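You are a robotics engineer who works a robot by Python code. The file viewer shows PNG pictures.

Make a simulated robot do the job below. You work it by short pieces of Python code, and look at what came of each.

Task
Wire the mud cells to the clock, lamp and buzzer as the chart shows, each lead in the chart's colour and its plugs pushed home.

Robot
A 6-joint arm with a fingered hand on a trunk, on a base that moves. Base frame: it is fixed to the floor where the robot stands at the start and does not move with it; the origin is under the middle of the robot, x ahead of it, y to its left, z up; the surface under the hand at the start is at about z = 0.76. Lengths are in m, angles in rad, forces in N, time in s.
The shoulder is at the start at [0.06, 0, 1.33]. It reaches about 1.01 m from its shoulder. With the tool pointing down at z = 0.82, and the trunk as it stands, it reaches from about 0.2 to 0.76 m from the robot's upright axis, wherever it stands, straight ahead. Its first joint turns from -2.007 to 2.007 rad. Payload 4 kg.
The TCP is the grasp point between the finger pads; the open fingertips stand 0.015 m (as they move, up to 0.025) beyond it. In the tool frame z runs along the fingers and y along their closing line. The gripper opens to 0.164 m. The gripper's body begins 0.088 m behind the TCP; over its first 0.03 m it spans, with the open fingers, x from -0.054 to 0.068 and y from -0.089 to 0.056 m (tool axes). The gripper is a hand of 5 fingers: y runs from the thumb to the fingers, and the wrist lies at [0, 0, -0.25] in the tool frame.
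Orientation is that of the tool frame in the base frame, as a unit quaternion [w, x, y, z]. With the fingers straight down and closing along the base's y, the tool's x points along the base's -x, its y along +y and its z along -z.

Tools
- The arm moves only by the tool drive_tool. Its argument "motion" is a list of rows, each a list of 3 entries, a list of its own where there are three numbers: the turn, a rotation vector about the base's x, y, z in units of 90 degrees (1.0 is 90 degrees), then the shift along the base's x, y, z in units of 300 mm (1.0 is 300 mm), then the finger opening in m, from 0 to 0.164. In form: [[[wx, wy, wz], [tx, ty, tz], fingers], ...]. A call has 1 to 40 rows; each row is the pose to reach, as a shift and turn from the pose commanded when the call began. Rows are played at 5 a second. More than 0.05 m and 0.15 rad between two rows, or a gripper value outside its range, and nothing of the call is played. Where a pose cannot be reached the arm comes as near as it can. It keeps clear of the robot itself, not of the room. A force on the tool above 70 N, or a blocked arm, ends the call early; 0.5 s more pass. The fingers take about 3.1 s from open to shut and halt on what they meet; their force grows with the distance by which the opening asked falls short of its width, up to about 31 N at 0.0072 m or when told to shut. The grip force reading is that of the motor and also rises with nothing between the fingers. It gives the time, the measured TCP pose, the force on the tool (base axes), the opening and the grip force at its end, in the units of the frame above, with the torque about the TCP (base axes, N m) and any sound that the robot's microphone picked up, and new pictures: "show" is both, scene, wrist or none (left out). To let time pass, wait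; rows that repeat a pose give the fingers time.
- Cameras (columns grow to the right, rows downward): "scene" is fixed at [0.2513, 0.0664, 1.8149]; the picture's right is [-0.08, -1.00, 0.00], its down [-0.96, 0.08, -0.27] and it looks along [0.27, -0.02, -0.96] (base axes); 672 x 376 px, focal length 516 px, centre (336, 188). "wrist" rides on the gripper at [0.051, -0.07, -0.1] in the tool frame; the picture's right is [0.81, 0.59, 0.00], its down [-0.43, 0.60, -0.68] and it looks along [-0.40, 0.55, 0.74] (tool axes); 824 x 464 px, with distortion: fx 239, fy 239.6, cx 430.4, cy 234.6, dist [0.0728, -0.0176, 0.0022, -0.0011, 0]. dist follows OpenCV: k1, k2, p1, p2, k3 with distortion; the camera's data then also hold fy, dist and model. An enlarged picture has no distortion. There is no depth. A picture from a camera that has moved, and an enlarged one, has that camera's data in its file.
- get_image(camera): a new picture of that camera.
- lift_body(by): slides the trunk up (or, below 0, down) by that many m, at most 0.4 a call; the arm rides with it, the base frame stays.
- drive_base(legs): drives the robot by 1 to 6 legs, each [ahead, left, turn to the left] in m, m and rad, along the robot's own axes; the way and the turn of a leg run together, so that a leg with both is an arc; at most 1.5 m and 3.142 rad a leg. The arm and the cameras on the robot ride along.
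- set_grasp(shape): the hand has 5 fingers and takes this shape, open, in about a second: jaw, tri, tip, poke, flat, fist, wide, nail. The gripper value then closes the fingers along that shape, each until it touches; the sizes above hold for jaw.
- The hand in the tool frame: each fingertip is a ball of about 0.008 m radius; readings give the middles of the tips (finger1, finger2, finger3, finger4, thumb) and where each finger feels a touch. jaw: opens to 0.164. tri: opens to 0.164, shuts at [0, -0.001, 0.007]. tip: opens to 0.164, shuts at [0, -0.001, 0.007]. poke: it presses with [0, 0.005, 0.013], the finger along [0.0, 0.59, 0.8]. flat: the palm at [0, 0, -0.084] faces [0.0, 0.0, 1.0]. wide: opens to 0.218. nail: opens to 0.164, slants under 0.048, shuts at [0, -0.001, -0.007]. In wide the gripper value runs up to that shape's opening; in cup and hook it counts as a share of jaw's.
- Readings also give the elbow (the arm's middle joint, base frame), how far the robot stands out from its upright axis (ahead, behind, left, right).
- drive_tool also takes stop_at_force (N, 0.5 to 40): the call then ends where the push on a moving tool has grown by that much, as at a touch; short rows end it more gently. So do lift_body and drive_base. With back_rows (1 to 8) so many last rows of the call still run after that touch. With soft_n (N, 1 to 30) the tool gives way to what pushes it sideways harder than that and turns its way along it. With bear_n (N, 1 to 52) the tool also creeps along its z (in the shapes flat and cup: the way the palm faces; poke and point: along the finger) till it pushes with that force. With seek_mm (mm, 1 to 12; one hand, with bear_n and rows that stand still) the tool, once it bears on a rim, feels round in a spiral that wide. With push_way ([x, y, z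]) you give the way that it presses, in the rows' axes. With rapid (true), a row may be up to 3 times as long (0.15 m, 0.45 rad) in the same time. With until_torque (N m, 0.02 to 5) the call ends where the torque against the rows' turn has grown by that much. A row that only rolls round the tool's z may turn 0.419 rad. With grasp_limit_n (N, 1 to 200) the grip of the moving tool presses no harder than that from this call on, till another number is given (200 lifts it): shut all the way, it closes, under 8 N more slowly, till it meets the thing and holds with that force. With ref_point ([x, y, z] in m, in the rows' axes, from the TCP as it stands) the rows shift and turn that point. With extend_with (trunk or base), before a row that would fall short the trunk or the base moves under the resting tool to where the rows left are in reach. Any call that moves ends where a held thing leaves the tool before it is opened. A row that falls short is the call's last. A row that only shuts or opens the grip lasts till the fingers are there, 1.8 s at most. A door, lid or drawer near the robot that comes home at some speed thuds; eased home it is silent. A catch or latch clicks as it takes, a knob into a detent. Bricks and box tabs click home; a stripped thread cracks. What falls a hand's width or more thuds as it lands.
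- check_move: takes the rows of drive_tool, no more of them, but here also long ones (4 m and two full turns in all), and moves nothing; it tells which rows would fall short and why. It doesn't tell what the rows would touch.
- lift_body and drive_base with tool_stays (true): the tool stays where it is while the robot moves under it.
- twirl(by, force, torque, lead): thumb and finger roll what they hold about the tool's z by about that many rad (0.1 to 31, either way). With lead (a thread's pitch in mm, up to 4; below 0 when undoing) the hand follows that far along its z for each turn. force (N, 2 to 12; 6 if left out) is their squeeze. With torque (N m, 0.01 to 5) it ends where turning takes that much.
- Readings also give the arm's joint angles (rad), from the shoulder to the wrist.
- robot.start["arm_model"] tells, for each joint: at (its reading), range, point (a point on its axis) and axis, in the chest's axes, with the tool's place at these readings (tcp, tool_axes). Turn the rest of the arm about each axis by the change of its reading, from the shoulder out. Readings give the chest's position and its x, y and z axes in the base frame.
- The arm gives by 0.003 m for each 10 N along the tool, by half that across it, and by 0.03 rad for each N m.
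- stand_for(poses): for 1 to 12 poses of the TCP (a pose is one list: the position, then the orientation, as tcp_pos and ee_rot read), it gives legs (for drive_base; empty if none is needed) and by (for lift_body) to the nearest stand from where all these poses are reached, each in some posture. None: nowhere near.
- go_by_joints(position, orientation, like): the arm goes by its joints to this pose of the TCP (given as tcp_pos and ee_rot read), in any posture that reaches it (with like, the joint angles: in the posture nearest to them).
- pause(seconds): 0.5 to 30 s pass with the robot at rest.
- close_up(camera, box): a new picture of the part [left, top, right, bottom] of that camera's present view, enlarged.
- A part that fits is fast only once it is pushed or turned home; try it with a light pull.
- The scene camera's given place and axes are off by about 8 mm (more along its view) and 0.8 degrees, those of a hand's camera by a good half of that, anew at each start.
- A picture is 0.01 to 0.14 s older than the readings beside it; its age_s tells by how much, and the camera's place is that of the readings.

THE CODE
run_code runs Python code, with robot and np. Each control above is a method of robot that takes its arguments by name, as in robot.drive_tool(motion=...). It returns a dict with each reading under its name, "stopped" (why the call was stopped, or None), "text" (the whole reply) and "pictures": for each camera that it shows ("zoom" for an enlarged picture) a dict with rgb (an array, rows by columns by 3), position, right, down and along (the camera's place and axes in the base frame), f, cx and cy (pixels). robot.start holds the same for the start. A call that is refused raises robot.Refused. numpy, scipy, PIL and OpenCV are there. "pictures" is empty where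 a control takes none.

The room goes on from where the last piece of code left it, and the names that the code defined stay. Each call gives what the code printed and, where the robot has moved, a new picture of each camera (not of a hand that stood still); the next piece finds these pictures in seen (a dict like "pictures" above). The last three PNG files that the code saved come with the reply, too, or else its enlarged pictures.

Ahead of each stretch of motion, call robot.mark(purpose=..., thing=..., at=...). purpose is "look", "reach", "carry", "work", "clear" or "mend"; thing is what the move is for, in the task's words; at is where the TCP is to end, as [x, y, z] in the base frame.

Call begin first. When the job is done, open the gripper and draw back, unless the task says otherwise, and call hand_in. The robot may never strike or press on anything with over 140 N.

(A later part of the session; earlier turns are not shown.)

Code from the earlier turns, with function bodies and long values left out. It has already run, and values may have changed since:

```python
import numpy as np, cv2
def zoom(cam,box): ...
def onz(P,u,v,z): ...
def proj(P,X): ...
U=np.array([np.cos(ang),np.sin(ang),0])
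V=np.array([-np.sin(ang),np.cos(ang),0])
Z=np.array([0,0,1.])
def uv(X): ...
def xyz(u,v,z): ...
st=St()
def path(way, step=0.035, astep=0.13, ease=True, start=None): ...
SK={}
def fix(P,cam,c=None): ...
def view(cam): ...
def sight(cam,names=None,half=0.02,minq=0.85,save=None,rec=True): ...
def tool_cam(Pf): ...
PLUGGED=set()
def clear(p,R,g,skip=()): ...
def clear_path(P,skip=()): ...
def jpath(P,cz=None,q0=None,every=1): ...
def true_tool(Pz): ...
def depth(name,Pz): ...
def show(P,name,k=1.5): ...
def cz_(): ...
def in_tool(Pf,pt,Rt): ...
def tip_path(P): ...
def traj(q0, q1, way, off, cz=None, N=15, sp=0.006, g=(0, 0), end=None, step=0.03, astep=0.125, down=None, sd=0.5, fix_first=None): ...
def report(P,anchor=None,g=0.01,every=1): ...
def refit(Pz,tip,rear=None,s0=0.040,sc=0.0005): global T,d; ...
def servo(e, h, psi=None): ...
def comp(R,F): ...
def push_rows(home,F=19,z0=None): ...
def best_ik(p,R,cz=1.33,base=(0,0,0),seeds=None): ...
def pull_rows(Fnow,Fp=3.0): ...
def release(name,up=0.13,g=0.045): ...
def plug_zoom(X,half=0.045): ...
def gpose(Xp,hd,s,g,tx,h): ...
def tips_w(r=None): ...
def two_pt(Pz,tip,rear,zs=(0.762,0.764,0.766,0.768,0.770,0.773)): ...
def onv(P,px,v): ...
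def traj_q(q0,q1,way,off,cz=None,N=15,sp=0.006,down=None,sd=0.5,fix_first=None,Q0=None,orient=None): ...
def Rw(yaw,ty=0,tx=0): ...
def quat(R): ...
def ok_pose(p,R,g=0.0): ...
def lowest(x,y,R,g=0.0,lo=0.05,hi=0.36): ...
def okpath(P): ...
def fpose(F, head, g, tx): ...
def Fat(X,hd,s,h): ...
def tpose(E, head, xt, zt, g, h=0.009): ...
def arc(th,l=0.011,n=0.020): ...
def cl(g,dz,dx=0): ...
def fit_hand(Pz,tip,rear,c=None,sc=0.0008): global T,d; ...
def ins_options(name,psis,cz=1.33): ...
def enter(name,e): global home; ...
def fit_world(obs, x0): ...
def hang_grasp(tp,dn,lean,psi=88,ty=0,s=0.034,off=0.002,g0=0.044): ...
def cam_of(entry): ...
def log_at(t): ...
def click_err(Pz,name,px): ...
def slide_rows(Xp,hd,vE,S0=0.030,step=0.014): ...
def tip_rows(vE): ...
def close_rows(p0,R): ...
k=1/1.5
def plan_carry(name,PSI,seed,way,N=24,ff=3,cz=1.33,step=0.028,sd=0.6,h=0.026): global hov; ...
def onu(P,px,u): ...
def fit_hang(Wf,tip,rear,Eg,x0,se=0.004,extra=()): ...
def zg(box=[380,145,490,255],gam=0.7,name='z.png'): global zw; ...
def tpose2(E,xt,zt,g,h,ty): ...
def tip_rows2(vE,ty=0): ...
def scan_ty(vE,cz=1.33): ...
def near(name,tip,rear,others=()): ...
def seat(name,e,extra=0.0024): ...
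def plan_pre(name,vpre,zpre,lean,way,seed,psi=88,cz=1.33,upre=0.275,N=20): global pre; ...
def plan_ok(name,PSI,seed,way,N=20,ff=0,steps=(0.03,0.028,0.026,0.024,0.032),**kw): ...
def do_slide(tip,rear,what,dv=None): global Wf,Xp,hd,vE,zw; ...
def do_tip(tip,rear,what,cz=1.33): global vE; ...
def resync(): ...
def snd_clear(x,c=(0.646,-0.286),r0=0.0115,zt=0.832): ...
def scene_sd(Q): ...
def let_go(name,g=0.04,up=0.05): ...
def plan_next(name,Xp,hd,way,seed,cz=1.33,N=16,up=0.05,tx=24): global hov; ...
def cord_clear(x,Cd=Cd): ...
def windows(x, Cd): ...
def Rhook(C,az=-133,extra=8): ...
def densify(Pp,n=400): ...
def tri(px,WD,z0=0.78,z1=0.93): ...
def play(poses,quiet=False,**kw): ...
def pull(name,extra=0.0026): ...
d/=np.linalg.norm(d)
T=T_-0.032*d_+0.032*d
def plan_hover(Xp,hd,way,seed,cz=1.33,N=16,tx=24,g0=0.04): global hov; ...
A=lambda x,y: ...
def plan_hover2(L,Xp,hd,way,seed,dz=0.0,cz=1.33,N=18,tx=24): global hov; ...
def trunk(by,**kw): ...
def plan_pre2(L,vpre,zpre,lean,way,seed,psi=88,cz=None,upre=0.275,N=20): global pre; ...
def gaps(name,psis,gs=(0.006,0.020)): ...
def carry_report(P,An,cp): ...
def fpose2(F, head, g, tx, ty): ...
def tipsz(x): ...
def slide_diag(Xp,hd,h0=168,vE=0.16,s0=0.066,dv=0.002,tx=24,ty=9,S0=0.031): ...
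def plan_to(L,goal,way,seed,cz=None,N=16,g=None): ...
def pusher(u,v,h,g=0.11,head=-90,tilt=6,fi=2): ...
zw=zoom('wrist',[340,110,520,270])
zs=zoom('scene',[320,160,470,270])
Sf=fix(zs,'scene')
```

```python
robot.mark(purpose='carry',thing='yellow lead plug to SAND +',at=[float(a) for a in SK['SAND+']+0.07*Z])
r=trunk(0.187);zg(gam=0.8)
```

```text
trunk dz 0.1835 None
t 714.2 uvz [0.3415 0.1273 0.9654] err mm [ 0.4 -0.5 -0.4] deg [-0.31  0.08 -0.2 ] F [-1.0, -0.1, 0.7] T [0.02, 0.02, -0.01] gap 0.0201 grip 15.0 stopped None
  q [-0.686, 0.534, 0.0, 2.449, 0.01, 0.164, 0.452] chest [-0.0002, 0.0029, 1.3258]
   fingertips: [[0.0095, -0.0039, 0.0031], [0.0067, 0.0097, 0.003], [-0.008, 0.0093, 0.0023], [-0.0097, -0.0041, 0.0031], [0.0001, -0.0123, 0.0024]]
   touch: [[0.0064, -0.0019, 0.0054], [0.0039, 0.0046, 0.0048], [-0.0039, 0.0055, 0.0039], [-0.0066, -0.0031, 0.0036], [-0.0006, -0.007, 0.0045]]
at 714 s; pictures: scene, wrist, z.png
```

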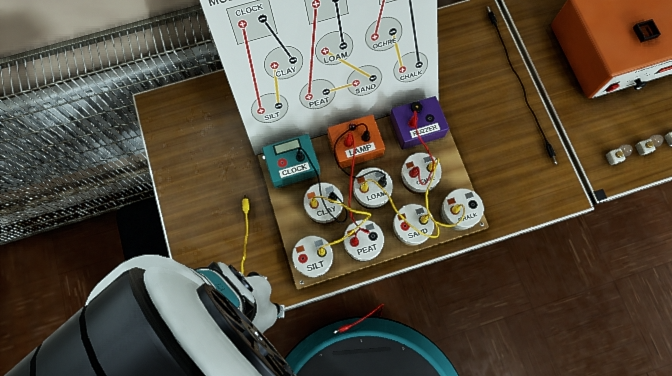

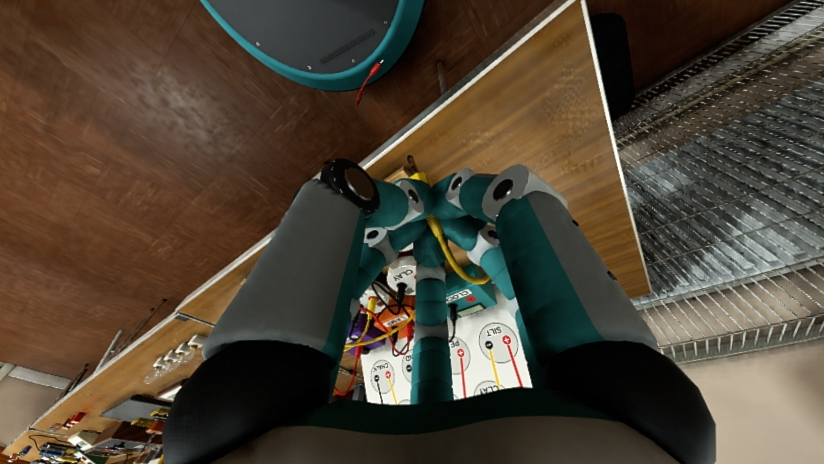

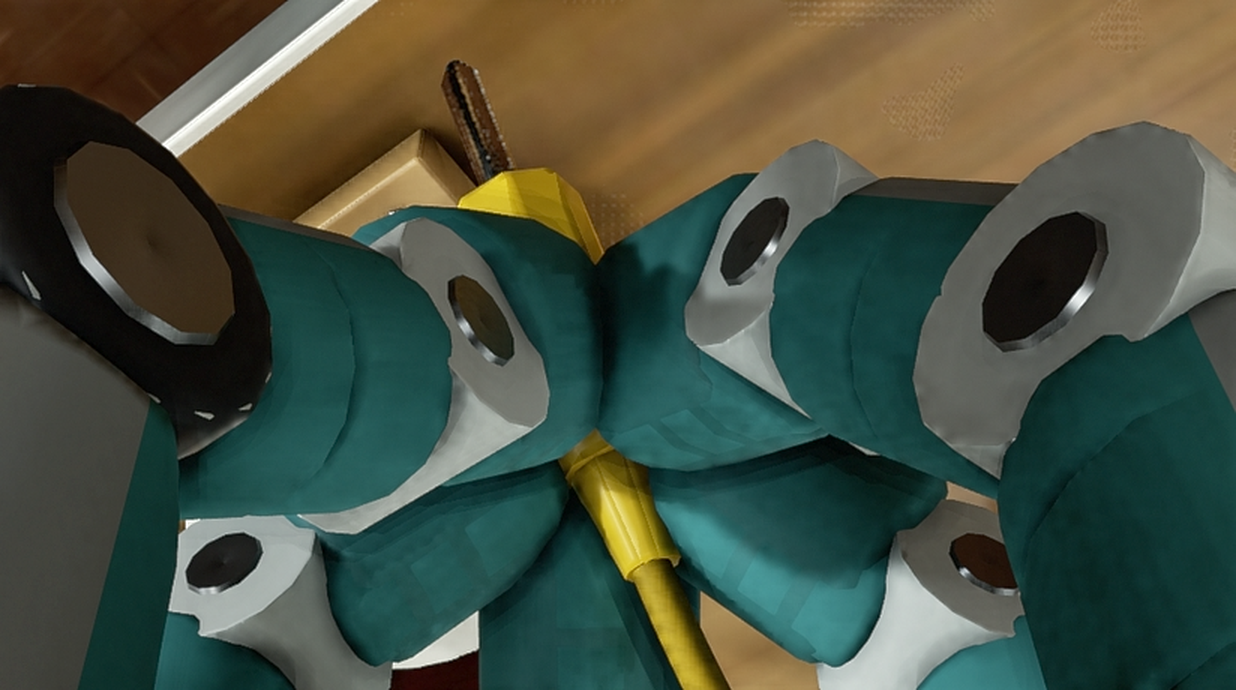

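```python
fit_hand(zw,(455*k,62*k),(651*k,565*k))
z2=zoom('wrist',[325,270,445,400]);W2=fix(z2,'wrist')
im=np.clip((z2['rgb']/255.)**0.7*255,0,255).astype(np.uint8).copy()
import cv2
pts=[(375,103),(420,125),(470,185),(500,250),(560,315),(640,378),(700,397),(728,375),(715,325),(675,285)]
for j,px in enumerate(pts):
    for z_,c in ((0.83,(255,0,0)),(0.86,(0,255,0)),(0.89,(0,255,255)),(0.92,(255,0,255))):
        X=onz(Sf,px[0]*k,px[1]*k,z_);q=proj(W2,X);cv2.circle(im,(int(q[0]),int(q[1])),3,c,-1)
        if z_==0.92: cv2.putText(im,str(j),(int(q[0])+3,int(q[1])+12),0,0.45,(255,255,255),1)
show(im,'z.png',1.5)
for px in pts: print([uv(onz(Sf,px[0]*k,px[1]*k,z_)).round(3).tolist() for z_ in (0.86,0.89)])
```

```text
T [ 0.0004 -0.0234  0.0409] d [-0.01  -0.543  0.84 ] tilt 32.9 sd [0.0003 0.0003 0.0006 0.0093 0.0189] cost 1.3
 s of fingers [0.0424, 0.0499, 0.0501, 0.0421, 0.0383] world dir [-0.55 -0.01 -0.84]
[[0.521, -0.138, 0.86], [0.513, -0.133, 0.89]]
[[0.508, -0.151, 0.86], [0.5, -0.146, 0.89]]
[[0.48, -0.161, 0.86], [0.474, -0.156, 0.89]]
[[0.454, -0.163, 0.86], [0.448, -0.158, 0.89]]
[[0.424, -0.176, 0.86], [0.419, -0.17, 0.89]]
[[0.393, -0.196, 0.86], [0.389, -0.189, 0.89]]
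[[0.38, -0.214, 0.86], [0.376, -0.207, 0.89]]
[[0.384, -0.227, 0.86], [0.381, -0.219, 0.89]]
[[0.403, -0.229, 0.86], [0.399, -0.221, 0.89]]
[[0.422, -0.22, 0.86], [0.417, -0.213, 0.89]]
at 714 s; pictures: z.png
```

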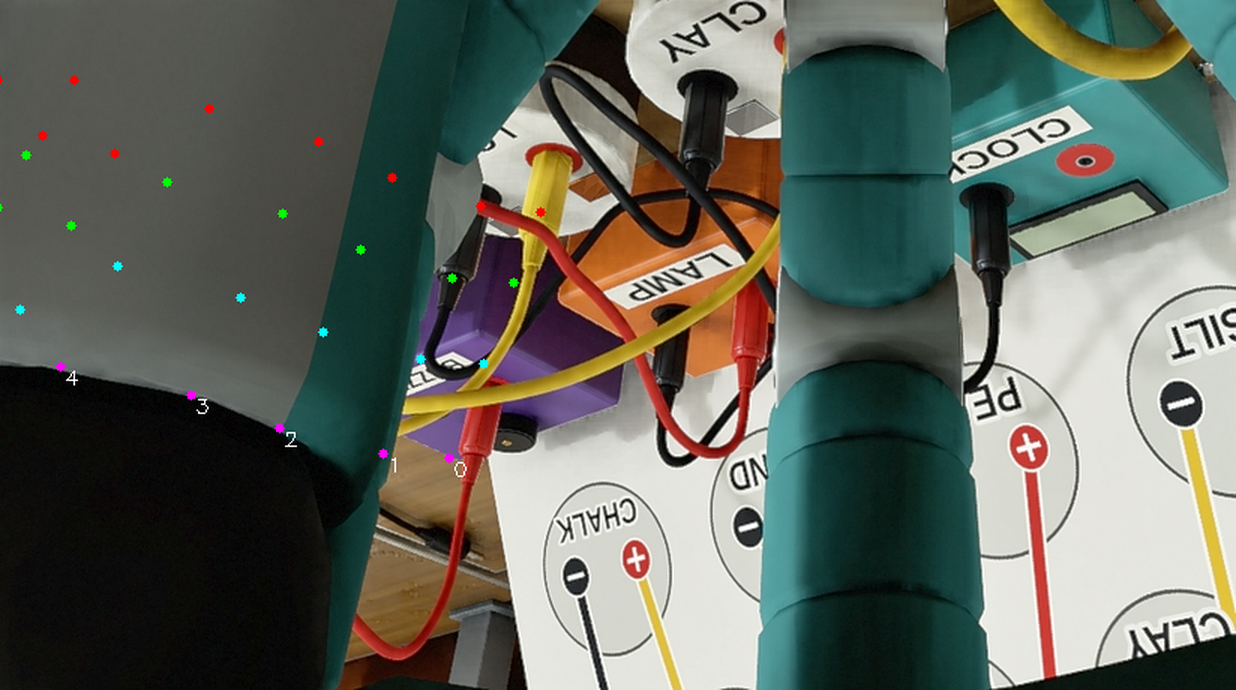

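```python
PSI=-62
way=[xyz(0.300,0.130,1.0),xyz(0.282,0.115,1.045),xyz(0.280,0.02,1.04),xyz(0.275,-0.07,1.0),xyz(0.278,-0.12,0.92),xyz(0.33,-0.135,0.872),xyz(0.385,-0.145,0.856),xyz(0.414,-0.160,0.851)]
P=plan_ok('SAND+',PSI,[0.0,1.05,0,1.75,-0.5,0.85,2.85],way,N=30,ff=2,cz=cz_())
print(len(P));jpath(P,every=3);cp=clear_path(P)
for i,x in enumerate(P):
    print(i,uv(x[0]+x[1]@T).round(3),'plug tilt %.0f'%np.degrees(np.arccos(-(x[1]@d)[2])),'win %.0f'%np.degrees(np.arctan2(x[1][:,1]@V,x[1][:,1]@U)),cp[i][:3])
ins_options('SAND+',(-62,),cz=cz_())
```

```text
end q [-0.03  1.03  0.    1.77 -0.48  0.86  2.87]
30
0 [-0.71  0.5   2.44 -0.05  0.23  0.54] dq 0.08 e 0.0000 margin 0.13 elbow [0.24 0.08 1.62] wrist [0.34 0.14 1.23]
3 [-0.83  0.29  2.44 -0.22  0.57  1.06] dq 0.16 e 0.0000 margin 0.13 elbow [0.17 0.07 1.65] wrist [0.33 0.18 1.3 ]
6 [-0.86  0.22  2.44 -0.27  0.75  1.44] dq 0.12 e 0.0000 margin 0.13 elbow [0.15 0.05 1.66] wrist [0.33 0.19 1.32]
9 [-0.81  0.24  2.44 -0.32  0.84  1.76] dq 0.10 e 0.0000 margin 0.13 elbow [0.16 0.05 1.66] wrist [0.34 0.17 1.31]
12 [-0.72  0.28  2.44 -0.37  0.89  2.06] dq 0.10 e 0.0000 margin 0.12 elbow [0.18 0.05 1.65] wrist [0.35 0.14 1.3 ]
15 [-0.6   0.33  2.44 -0.42  0.92  2.33] dq 0.09 e 0.0000 margin 0.13 elbow [0.2  0.04 1.65] wrist [0.37 0.11 1.29]
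18 [-0.44  0.43  2.42 -0.46  0.9   2.59] dq 0.08 e 0.0000 margin 0.15 elbow [0.24 0.03 1.63] wrist [0.39 0.06 1.26]
21 [-0.24  0.64  2.32 -0.51  0.83  2.81] dq 0.09 e 0.0000 margin 0.20 elbow [ 0.3  -0.01  1.59] wrist [ 0.41 -0.01  1.2 ]
24 [-0.11  0.87  2.13 -0.52  0.77  2.88] dq 0.07 e 0.0000 margin 0.12 elbow [ 0.35 -0.05  1.53] wrist [ 0.45 -0.06  1.13]
27 [-0.08  0.98  1.89 -0.48  0.8   2.88] dq 0.08 e 0.0000 margin 0.12 elbow [ 0.37 -0.06  1.49] wrist [ 0.51 -0.08  1.11]
29 [-0.03  1.03  1.77 -0.48  0.86  2.87] dq 0.04 e 0.0000 margin 0.13 elbow [ 0.37 -0.08  1.47] wrist [ 0.54 -0.11  1.1 ]
max dq 0.18 max e 0.0001 min margin 0.12
min clearance (0.0264, 'plugSAND-', 'f1.0', 29) of 30 rows
0 [0.316 0.131 0.939] plug tilt 34 win -0 (0.1704, 'SILT', 'f3.0')
1 [0.309 0.132 0.968] plug tilt 35 win -3 (0.1966, 'plugSILT-', 'f3.0')
2 [0.303 0.132 0.993] plug tilt 35 win -8 (0.2162, 'plugSILT-', 'f3.0')
3 [0.297 0.131 1.013] plug tilt 35 win -14 (0.2323, 'plugSILT-', 'f3.0')
4 [0.291 0.127 1.028] plug tilt 34 win -20 (0.2444, 'plugSILT-', 'f3.0')
5 [0.287 0.121 1.039] plug tilt 33 win -26 (0.2519, 'plugSILT-', 'f3.0')
6 [0.283 0.113 1.042] plug tilt 33 win -32 (0.2524, 'plugSILT-', 'f2.0')
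7 [0.282 0.104 1.045] plug tilt 31 win -38 (0.2508, 'plugSILT-', 'f2.0')
8 [0.281 0.092 1.045] plug tilt 30 win -44 (0.2471, 'plugSILT-', 'f2.0')
9 [0.281 0.079 1.044] plug tilt 29 win -50 (0.243, 'plugSILT-', 'f2.0')
10 [0.281 0.065 1.043] plug tilt 27 win -56 (0.2393, 'plugSILT-', 'f2.0')
11 [0.281 0.051 1.042] plug tilt 25 win -62 (0.2358, 'plugSILT-', 'f1.0')
12 [0.281 0.036 1.041] plug tilt 23 win -68 (0.2326, 'plugSILT-', 'f1.0')
13 [0.281 0.022 1.039] plug tilt 21 win -74 (0.2303, 'plugSILT-', 'f1.0')
14 [0.28  0.008 1.037] plug tilt 19 win -81 (0.2282, 'plugSILT-', 'f1.0')
15 [ 0.279 -0.007  1.033] plug tilt 17 win -87 (0.2251, 'plugSILT-', 'f1.0')
16 [ 0.278 -0.022  1.027] plug tilt 16 win -94 (0.221, 'plugSILT-', 'f1.1')
17 [ 0.277 -0.038  1.02 ] plug tilt 14 win -101 (0.2164, 'plugSILT-', 'f1.1')
18 [ 0.276 -0.054  1.011] plug tilt 12 win -109 (0.2058, 'plugSILT-', 'cam')
19 [ 0.276 -0.071  0.998] plug tilt 11 win -116 (0.1899, 'plugSILT-', 'cam')
20 [ 0.275 -0.088  0.979] plug tilt 10 win -124 (0.1714, 'plugSILT-', 'cam')
21 [ 0.274 -0.105  0.955] plug tilt 9 win -130 (0.1466, 'plugPEAT+', 'cam')
22 [ 0.276 -0.116  0.929] plug tilt 9 win -135 (0.12, 'plugPEAT+', 'cam')
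23 [ 0.288 -0.124  0.903] plug tilt 8 win -139 (0.0978, 'plugPEAT+', 'cam')
24 [ 0.31  -0.13   0.884] plug tilt 6 win -142 (0.0796, 'plugPEAT+', 'f5.2')
25 [ 0.336 -0.136  0.87 ] plug tilt 5 win -144 (0.0585, 'plugPEAT+', 'f5.2')
26 [ 0.364 -0.141  0.86 ] plug tilt 3 win -146 (0.0473, 'plugPEAT+', 'f5.2')
27 [ 0.393 -0.148  0.854] plug tilt 2 win -148 (0.0503, 'plugPEAT+', 'f5.1')
28 [ 0.417 -0.165  0.85 ] plug tilt 1 win -151 (0.0388, 'plugSAND-', 'f1.0')
code360:6: RuntimeWarning: invalid value encountered in arccos
  print(i,uv(x[0]+x[1]@T).round(3),'plug tilt %.0f'%np.degrees(np.arccos(-(x[1]@d)[2])),'win %.0f'%np.degrees(np.arctan2(x[1][:,1]@V,x[1][:,1]@U)),cp[i][:3])
29 [ 0.422 -0.179  0.848] plug tilt nan win -152 (0.0264, 'plugSAND-', 'f1.0')
-62 (0.0093, 'plugSAND-', 'f2.1') [[-0.03, 1.15, 0.0, 1.7, -0.5, 0.82, 2.9], [-0.03, 1.15, 0.0, 1.7, 2.64, -0.82, -0.25]]
at 714 s; pictures: scene, wrist
```

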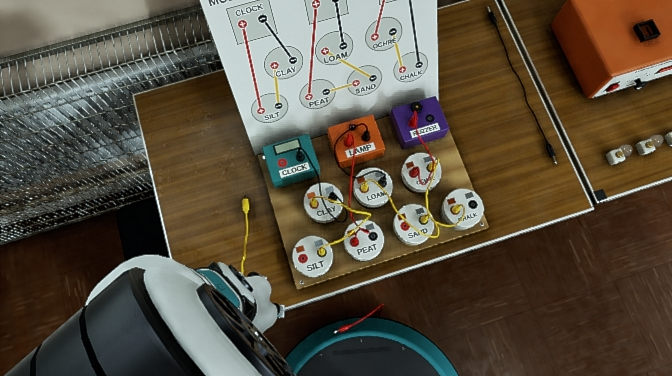

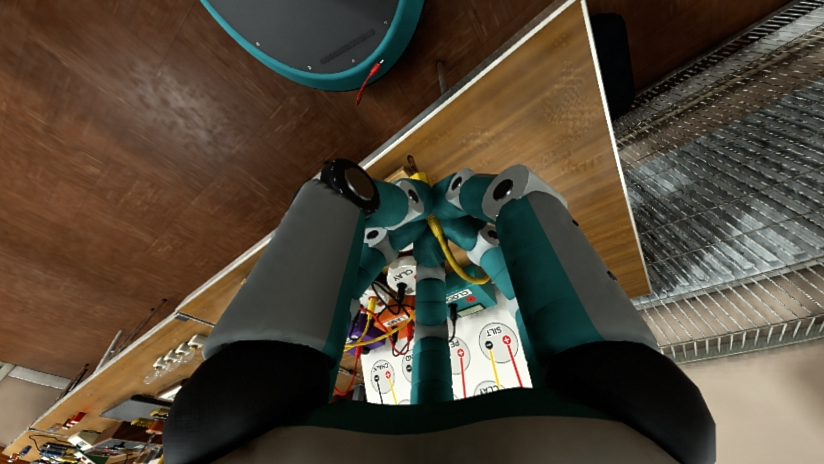

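```python
robot.mark(purpose='carry',thing='yellow lead plug to SAND +',at=[float(a) for a in P[-1][0]])
r=play(P);zg([380,135,490,250],gam=0.9)
```

```text
t 720.6 uvz [ 0.4229 -0.1784  0.8966] err mm [-0.4 -1.6  1.5] deg [-0.17  0.19  0.25] F [-0.4, 0.6, -0.4] T [0.02, -0.02, 0.01] gap 0.0198 grip 15.3 stopped None
  q [-0.026, 1.028, 0.0, 1.777, -0.492, 0.859, 2.871] chest [0.0028, 0.0002, 1.3251]
   fingertips: [[0.0095, -0.0039, 0.0031], [0.0067, 0.0097, 0.003], [-0.0072, 0.0079, 0.0028], [-0.0097, -0.0041, 0.0031], [-0.0011, -0.0113, 0.0035]]
   touch: [[0.0053, -0.0023, 0.0055], [0.0035, 0.0051, 0.0037], [-0.0043, 0.0051, 0.0037], [-0.0059, -0.0021, 0.0043], [-0.0002, -0.0074, 0.0053]]
   joints allow a turn about the tool's z of: [0.0, -5.76]
at 721 s; pictures: scene, wrist, z.png
```

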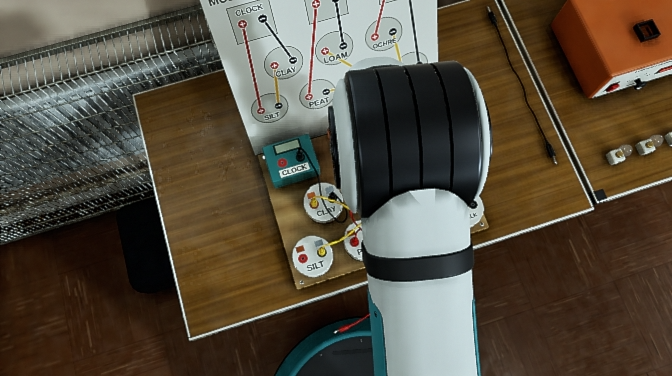

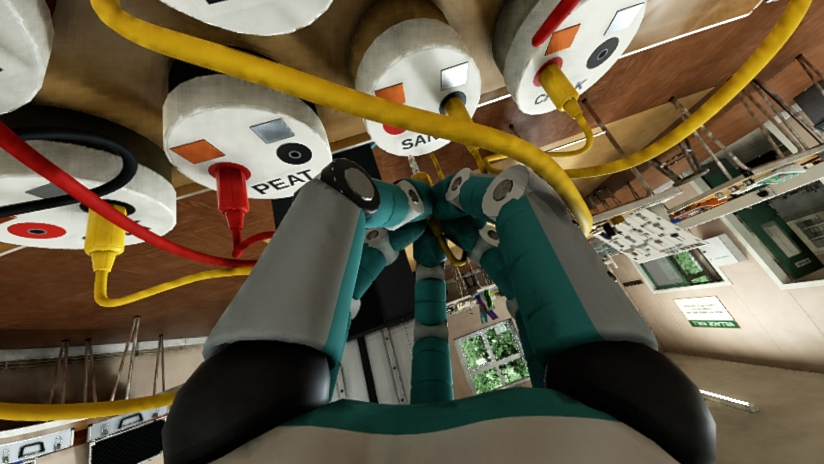

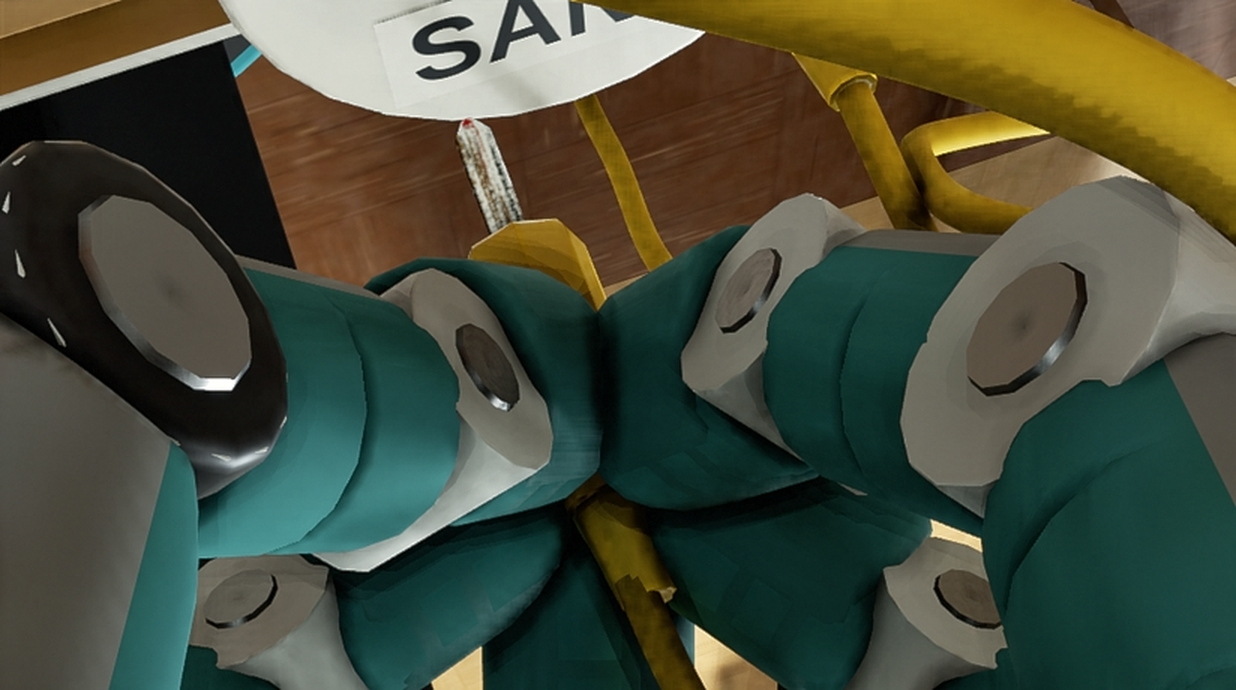

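```python
fit_hand(zw,(469*k,120*k),(646*k,590*k))
z2=zoom('wrist',[340,80,470,170]);show(z2['rgb'],'z.png',1.5)
```

```text
T [ 0.0003 -0.0223  0.0426] d [-0.014 -0.51   0.86 ] tilt 30.7 sd [0.0003 0.0003 0.0006 0.0088 0.0168] cost 1.7
 s of fingers [0.0435, 0.0505, 0.0496, 0.0432, 0.0393] world dir [-0.04 -0.02 -1.  ]
at 722 s; pictures: z.png
```

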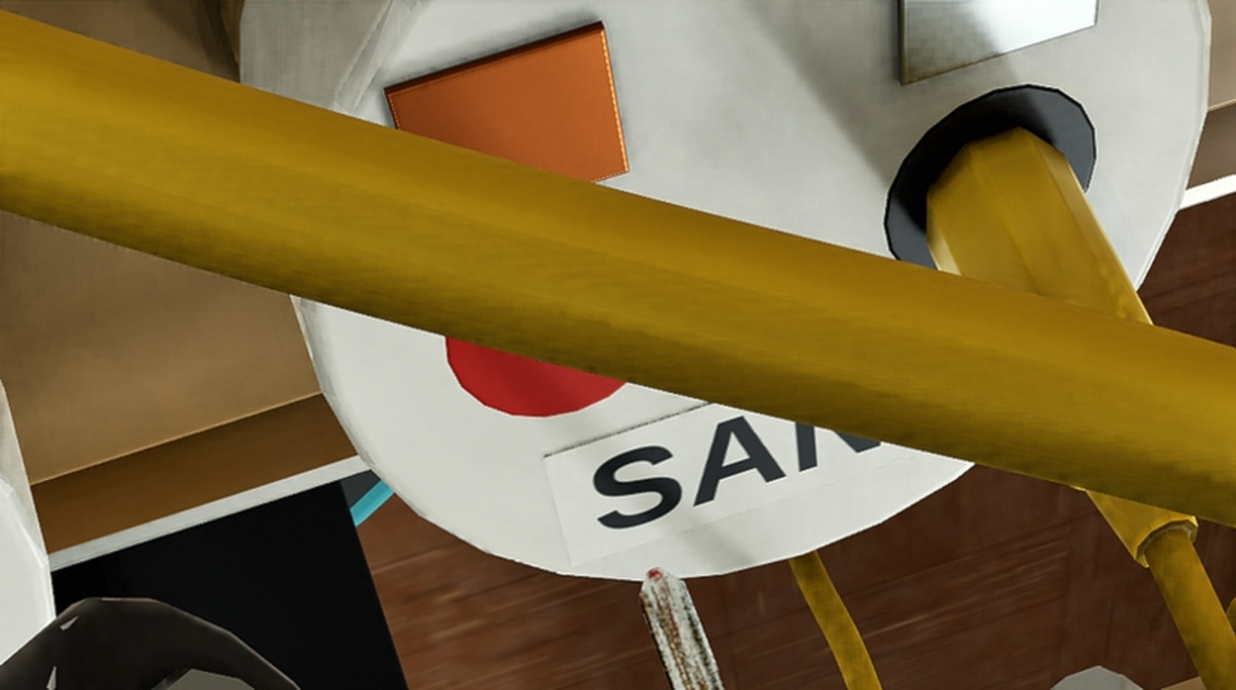

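```python
g=sight('wrist',['PEAT-','CHALK-'],half=0.014,rec=False,minq=0.55)
Pz=view('wrist');pt,Rt=true_tool(Pz);S_=SK['SAND+']+np.mean([g[n_][0]-SK[n_] for n_ in g],0);e=pt+Rt@T-S_;print(e*1e3)
x=servo(e,0.005,PSI);print(clear(*x));P=path([x],step=0.012);assert okpath(P)
r=play(P);zg([380,125,490,235],gam=0.9)
```

```text
PEAT- d(uv) mm [-0.4  0.6] R 9.4 q 1.0 | CHALK- d(uv) mm [-0.3  0.5] R 9.46 q 1.0 | 
[-1.1085 -0.5114 24.9549]
(0.0185, 'plugSAND-', 'f2.0')
t 723.0 uvz [ 0.4222 -0.1778  0.8751] err mm [-0.8 -0.6 -0.1] deg [-0.15  0.08  0.14] F [0.2, 0.0, -0.8] T [0.02, -0.01, 0.03] gap 0.0198 grip 15.2 stopped None
  q [-0.014, 1.056, 0.0, 1.782, -0.504, 0.785, 2.885] chest [0.0029, 0.0002, 1.3251]
   fingertips: [[0.0095, -0.0039, 0.0031], [0.0067, 0.0097, 0.003], [-0.0072, 0.0079, 0.0028], [-0.0097, -0.0041, 0.0031], [-0.0011, -0.0113, 0.0035]]
   touch: [[0.0067, -0.0017, 0.0055], [0.0053, 0.0051, 0.004], [-0.0047, 0.0049, 0.0032], [-0.0058, -0.0028, 0.0037], [0.0001, -0.0071, 0.0048]]
   joints allow a turn about the tool's z of: [0.0, -5.76]
at 723 s; pictures: scene, wrist, z.png
```

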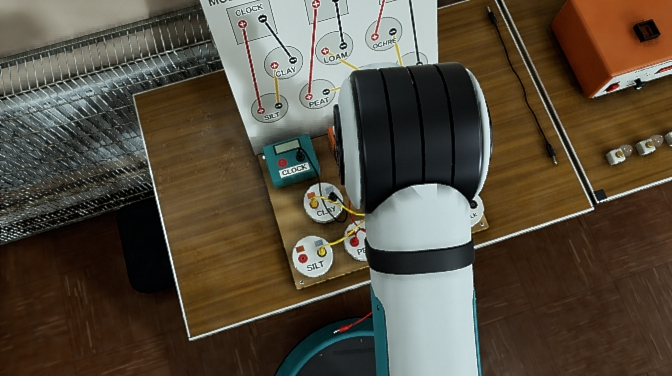

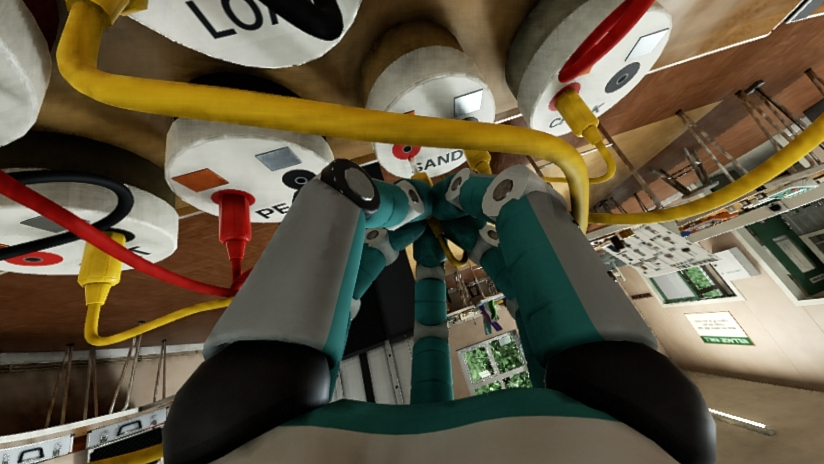

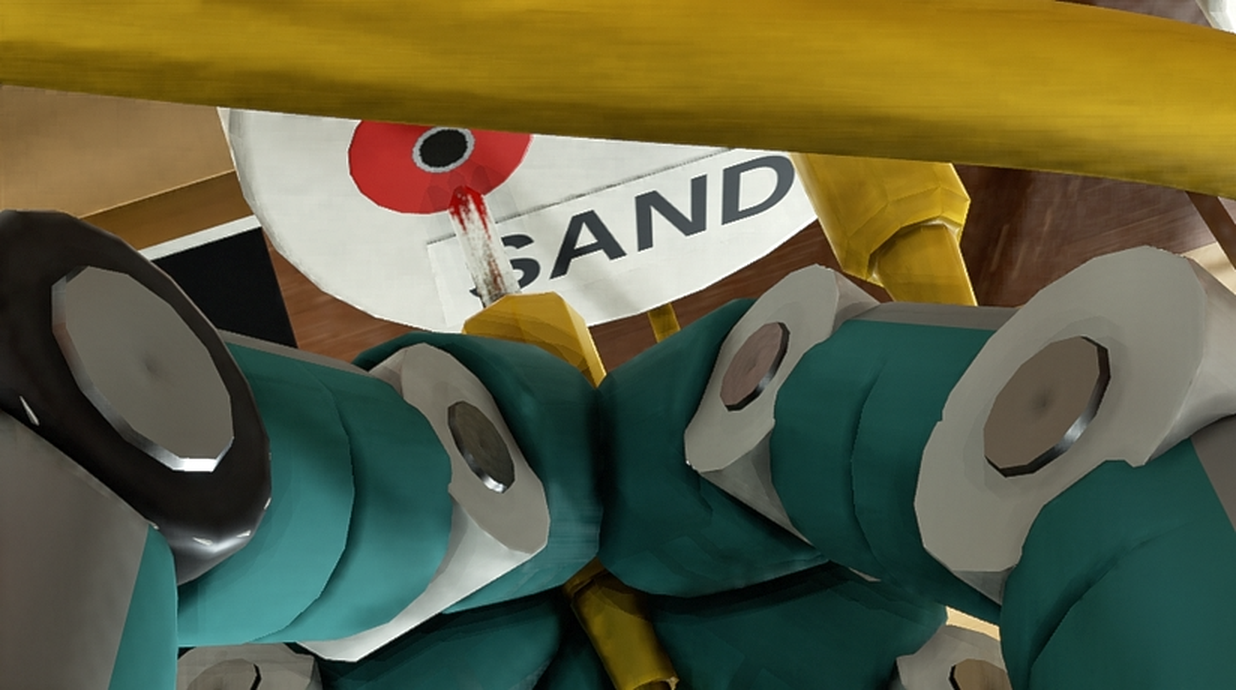

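```python
print('pred',proj(tool_cam(zw),T)/k)
refit(zw,(463*k,188*k),s0=0.045)
e=click_err(zw,'SAND+',(444*k,150*k))
if np.hypot(*e[:2])<0.003:
    ok=seat('SAND+',e,0.0022);print(ok)
zg([340,90,560,300],gam=0.9)
```

```text
pred [461.5498 187.1717]
T [ 0.0004 -0.0222  0.0427] d [-0.013 -0.506  0.862] tilt 30.4 moved mm [0.  0.2 0.1] cost 0.0
tip - socket mm [ 0.29 -0.37  5.31] socket vs map [-0.7  0.1  0. ]
t 725.3 uvz [ 0.4239 -0.1777  0.8606] err mm [ 1.1 -0.4 -0. ] deg [-0.12  0.07  0.18] F [1.5, 0.1, 0.3] T [-0.03, -0.01, -0.01] gap 0.0197 grip 15.8 stopped stopped in row 7: the force on the tool changed by as much as was asked; the commanded pose now lies on the row's line, as far along as the tool got
  q [-0.016, 1.096, 0.0, 1.756, -0.511, 0.771, 2.897] chest [0.0029, 0.0003, 1.325]
   fingertips: [[0.0095, -0.0039, 0.0031], [0.0067, 0.0097, 0.003], [-0.0072, 0.0079, 0.0028], [-0.0097, -0.0041, 0.0031], [-0.0011, -0.0113, 0.0035]]
   touch: [[0.0056, -0.002, 0.0046], [0.0046, 0.0054, 0.0041], [-0.0043, 0.0052, 0.0042], [-0.0061, -0.003, 0.0037], [0.0, -0.0074, 0.0049]]
   joints allow a turn about the tool's z of: [0.0, -5.76]
   stopped in row 7: the force on the tool changed by as much as was asked; the commanded pose now lies on the row's line, as far along as the tool got
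left to home mm 8.7
t 726.7 uvz [ 0.4241 -0.1778  0.8509] err mm [2.3 0.4 3.9] deg [-0.21 -0.05  0.07] F [1.5, 2.2, 20.8] T [-0.03, 0.04, 0.01] gap 0.0185 grip 22.8 stopped None
  q [-0.016, 1.121, 0.0, 1.735, -0.513, 0.771, 2.901] chest [0.0017, 0.0022, 1.3255]
   fingertips: [[0.0099, -0.0027, 0.0039], [0.0067, 0.0097, 0.003], [-0.0076, 0.0085, 0.003], [-0.0094, -0.0029, 0.0028], [0.0002, -0.0102, 0.0026]]
   touch: [[0.0066, -0.0011, 0.004], [0.0055, 0.0065, 0.004], [-0.0044, 0.0048, 0.0034], [-0.0048, -0.0007, 0.0047], [0.0012, -0.0062, 0.0054]]
   joints allow a turn about the tool's z of: [0.0, -5.934]
   heard: snap
snap True
tip - socket (model) mm [  0.5   0.2 -18.2]
pull force [0.8, -0.2, -1.0]
tip - socket (model) mm [ -0.2   0.1 -17.1]
True
at 728 s; pictures: scene, wrist, z.png
```

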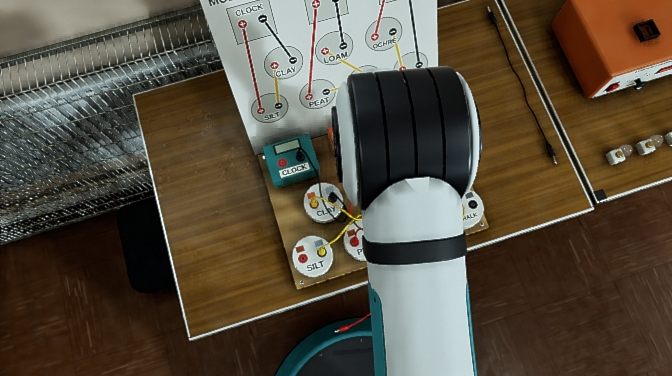

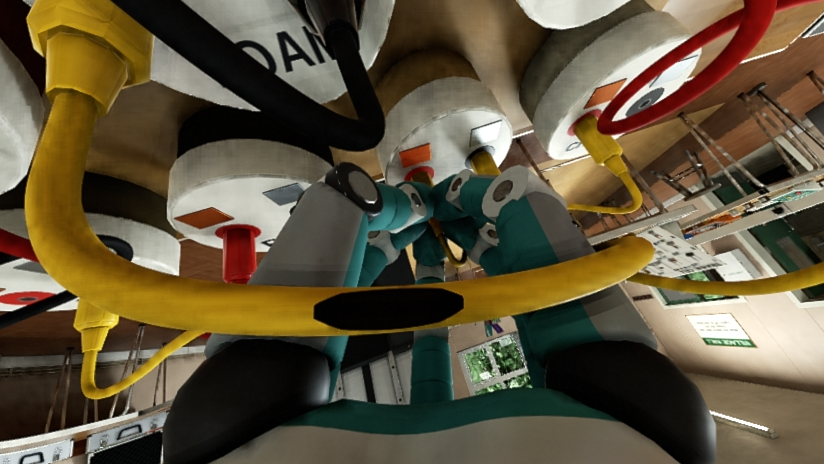

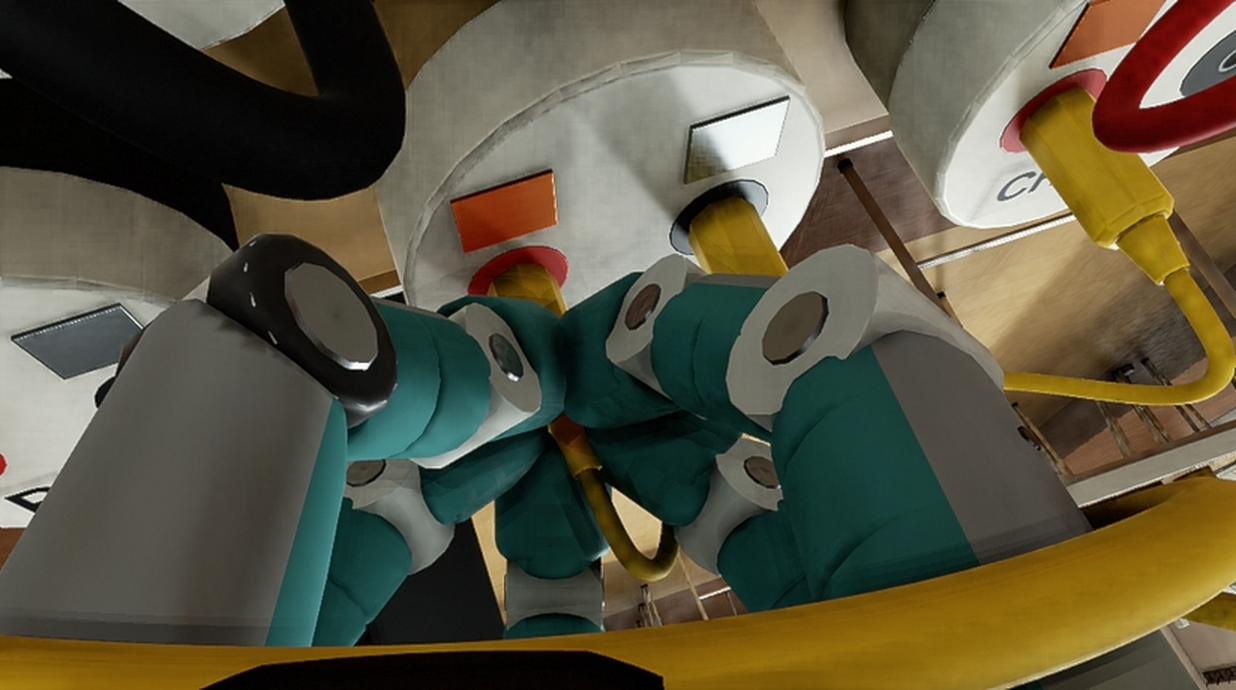

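```python
x=(st.p+0.0011*Z,st.R,0.0);r=play([x,x,x],quiet=True);print(r['force'],[l for l in r['text'].split('\n') if 'mean' in l or 'heard' in l]);depth('SAND+',view('wrist'))
```

```text
[2.0, 1.0, -4.2] ['mean force: [1.63, 1.28, -3.82]']
tip - socket (model) mm [ -0.2   0.1 -16.8]
at 729 s; pictures: scene, wrist
```

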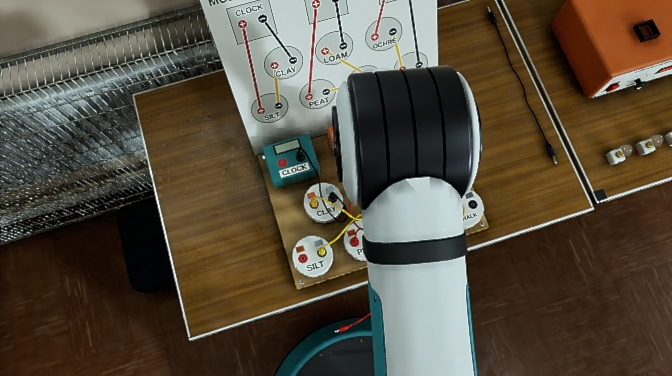

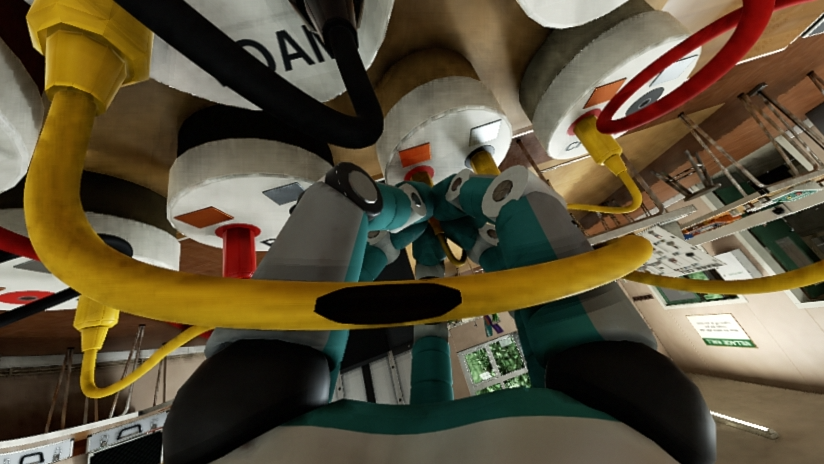

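```python
def release(name,top=0.06,F=5):
    p0,R0=st.p.copy(),st.R.copy();PLUGGED.add(name)
    L=[(p0,R0,0.022),(p0+0.010*Z,R0,0.026),(p0+0.028*Z-0.002*R0[:,2],R0,0.031),(p0+top*Z-0.005*R0[:,2],R0,0.034)]
    if top>0.07: L.insert(3,(p0+0.055*Z-0.004*R0[:,2],R0,0.034))
    print([clear(*x) for x in L]);assert okpath(L)
    robot.mark(purpose='clear',thing='plug in '+name,at=[float(a) for a in L[-1][0]])
    r=play(L[:1],quiet=True);return play(L[1:],stop_at_force=F)
r=release('SAND+',0.065)
```

```text
[(-0.0007, 'plugSAND+', 'f5.0'), (0.001, 'plugSAND+', 'f5.0'), (0.0071, 'plugSAND+', 'f5.0'), (0.0347, 'plugSAND+', 'f5.0')]
t 733.7 uvz [ 0.4251 -0.1763  0.9242] err mm [-0.3 -1.  -1. ] deg [-0.07 -0.08  0.2 ] F [0.7, 0.2, -0.2] T [0.0, 0.02, 0.02] gap 0.0325 grip 0.0 stopped None
  q [-0.019, 0.932, 0.0, 1.847, -0.475, 0.836, 2.85] chest [0.0031, 0.0014, 1.3254]
   fingertips: [[0.0222, -0.0073, 0.0074], [0.0142, 0.0195, 0.0074], [-0.0146, 0.0194, 0.0073], [-0.024, -0.0085, 0.0065], [-0.0002, -0.0254, 0.0071]]
   joints allow a turn about the tool's z of: [0.175, -5.76]
at 734 s; pictures: scene, wrist
```

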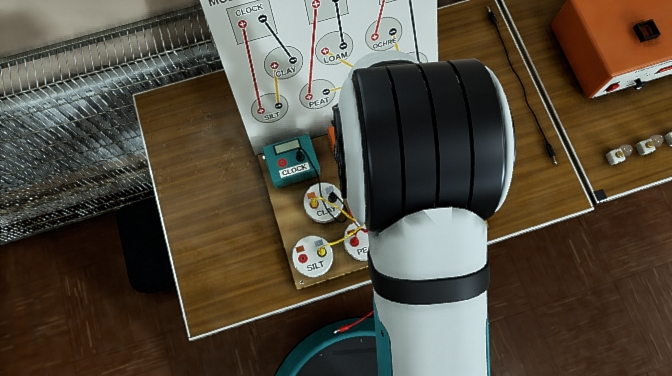

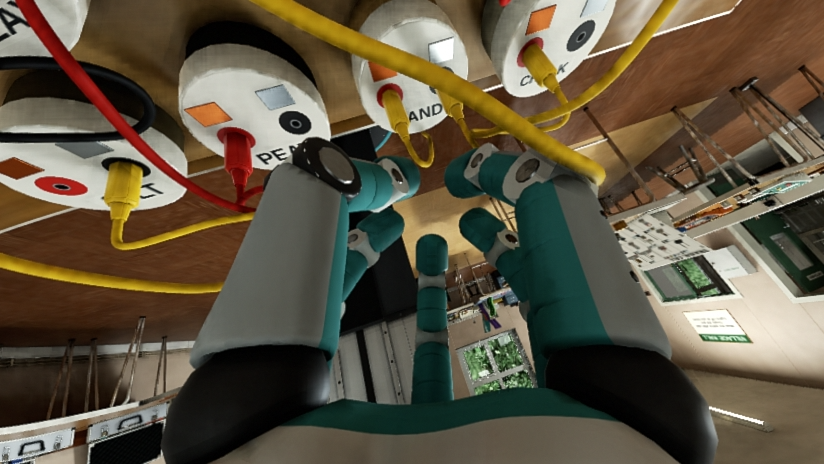

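```python
L=[(st.p+0.025*Z,st.R.copy(),0.034)]
way=[xyz(0.42,-0.176,0.995),xyz(0.29,-0.18,0.955),xyz(0.243,-0.18,0.80)]
P=plan_pre2(L,-0.178,0.65,26,way,[0.7,1.7,0,2.0,-0.5,-0.8,-0.5],N=24)
print(len(P));jpath(P,every=4);clear_path(P);assert okpath(P)
robot.mark(purpose='reach',thing='yellow lead, hanging second plug',at=[float(a) for a in P[-1][0]])
r=play(P)
zw=zoom('wrist',[380,130,520,235]);Wf=fix(zw,'wrist');show(np.clip((zw['rgb']/255.)**0.7*255,0,255).astype(np.uint8),'z.png',1.5)
zs=zoom('scene',[355,238,467,301]);Sf=fix(zs,'scene');show(np.clip((zs['rgb']/255.)**0.7*255,0,255).astype(np.uint8),'s.png',1.5)
```

```text
pre q [ 0.77  1.66  0.    1.97 -0.51 -0.83 -0.55]
25
0 [-0.02  0.87  1.87 -0.45  0.87  2.83] dq 0.06 e 0.0000 margin 0.17 elbow [ 0.35 -0.07  1.52] wrist [ 0.54 -0.11  1.17]
4 [ 0.03  0.69  2.04 -0.41  0.8   2.3 ] dq 0.15 e 0.0000 margin 0.53 elbow [ 0.3  -0.08  1.57] wrist [ 0.5  -0.13  1.22]
8 [ 0.18  0.68  2.24 -0.39  0.64  1.69] dq 0.16 e 0.0000 margin 0.33 elbow [ 0.29 -0.11  1.57] wrist [ 0.41 -0.16  1.19]
12 [ 0.34  0.83  2.3  -0.39  0.33  1.07] dq 0.16 e 0.0000 margin 0.27 elbow [ 0.3  -0.17  1.54] wrist [ 0.34 -0.19  1.13]
16 [ 0.54  1.11  2.25 -0.41 -0.08  0.46] dq 0.16 e 0.0000 margin 0.31 elbow [ 0.3  -0.24  1.45] wrist [ 0.26 -0.21  1.05]
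20 [ 0.69  1.39  2.14 -0.46 -0.5  -0.11] dq 0.14 e 0.0000 margin 0.42 elbow [ 0.27 -0.29  1.35] wrist [ 0.2  -0.2   0.96]
24 [ 0.77  1.66  1.97 -0.51 -0.83 -0.55] dq 0.06 e 0.0000 margin 0.58 elbow [ 0.25 -0.31  1.25] wrist [ 0.16 -0.17  0.88]
max dq 0.16 max e 0.0001 min margin 0.17
min clearance (0.0356, 'table', 'f2.2', 21) of 25 rows
t 739.6 uvz [ 0.2721 -0.1785  0.6544] err mm [-0.1 -0.7 -1. ] deg [-0.11 -0.03  0.01] F [1.2, 0.0, -0.1] T [-0.01, 0.02, -0.01] gap 0.0544 grip 0.1 stopped None
  q [0.773, 1.663, 0.0, 1.969, -0.51, -0.833, -0.553] chest [0.001, -0.0013, 1.3263]
   fingertips: [[0.0329, -0.0109, 0.0077], [0.0213, 0.0294, 0.006], [-0.0213, 0.0289, 0.0075], [-0.0339, -0.0107, 0.0068], [0.0006, -0.0353, 0.0071]]
   joints allow a turn about the tool's z of: [3.491, -2.443]
at 740 s; pictures: scene, wrist, z.png, s.png
```

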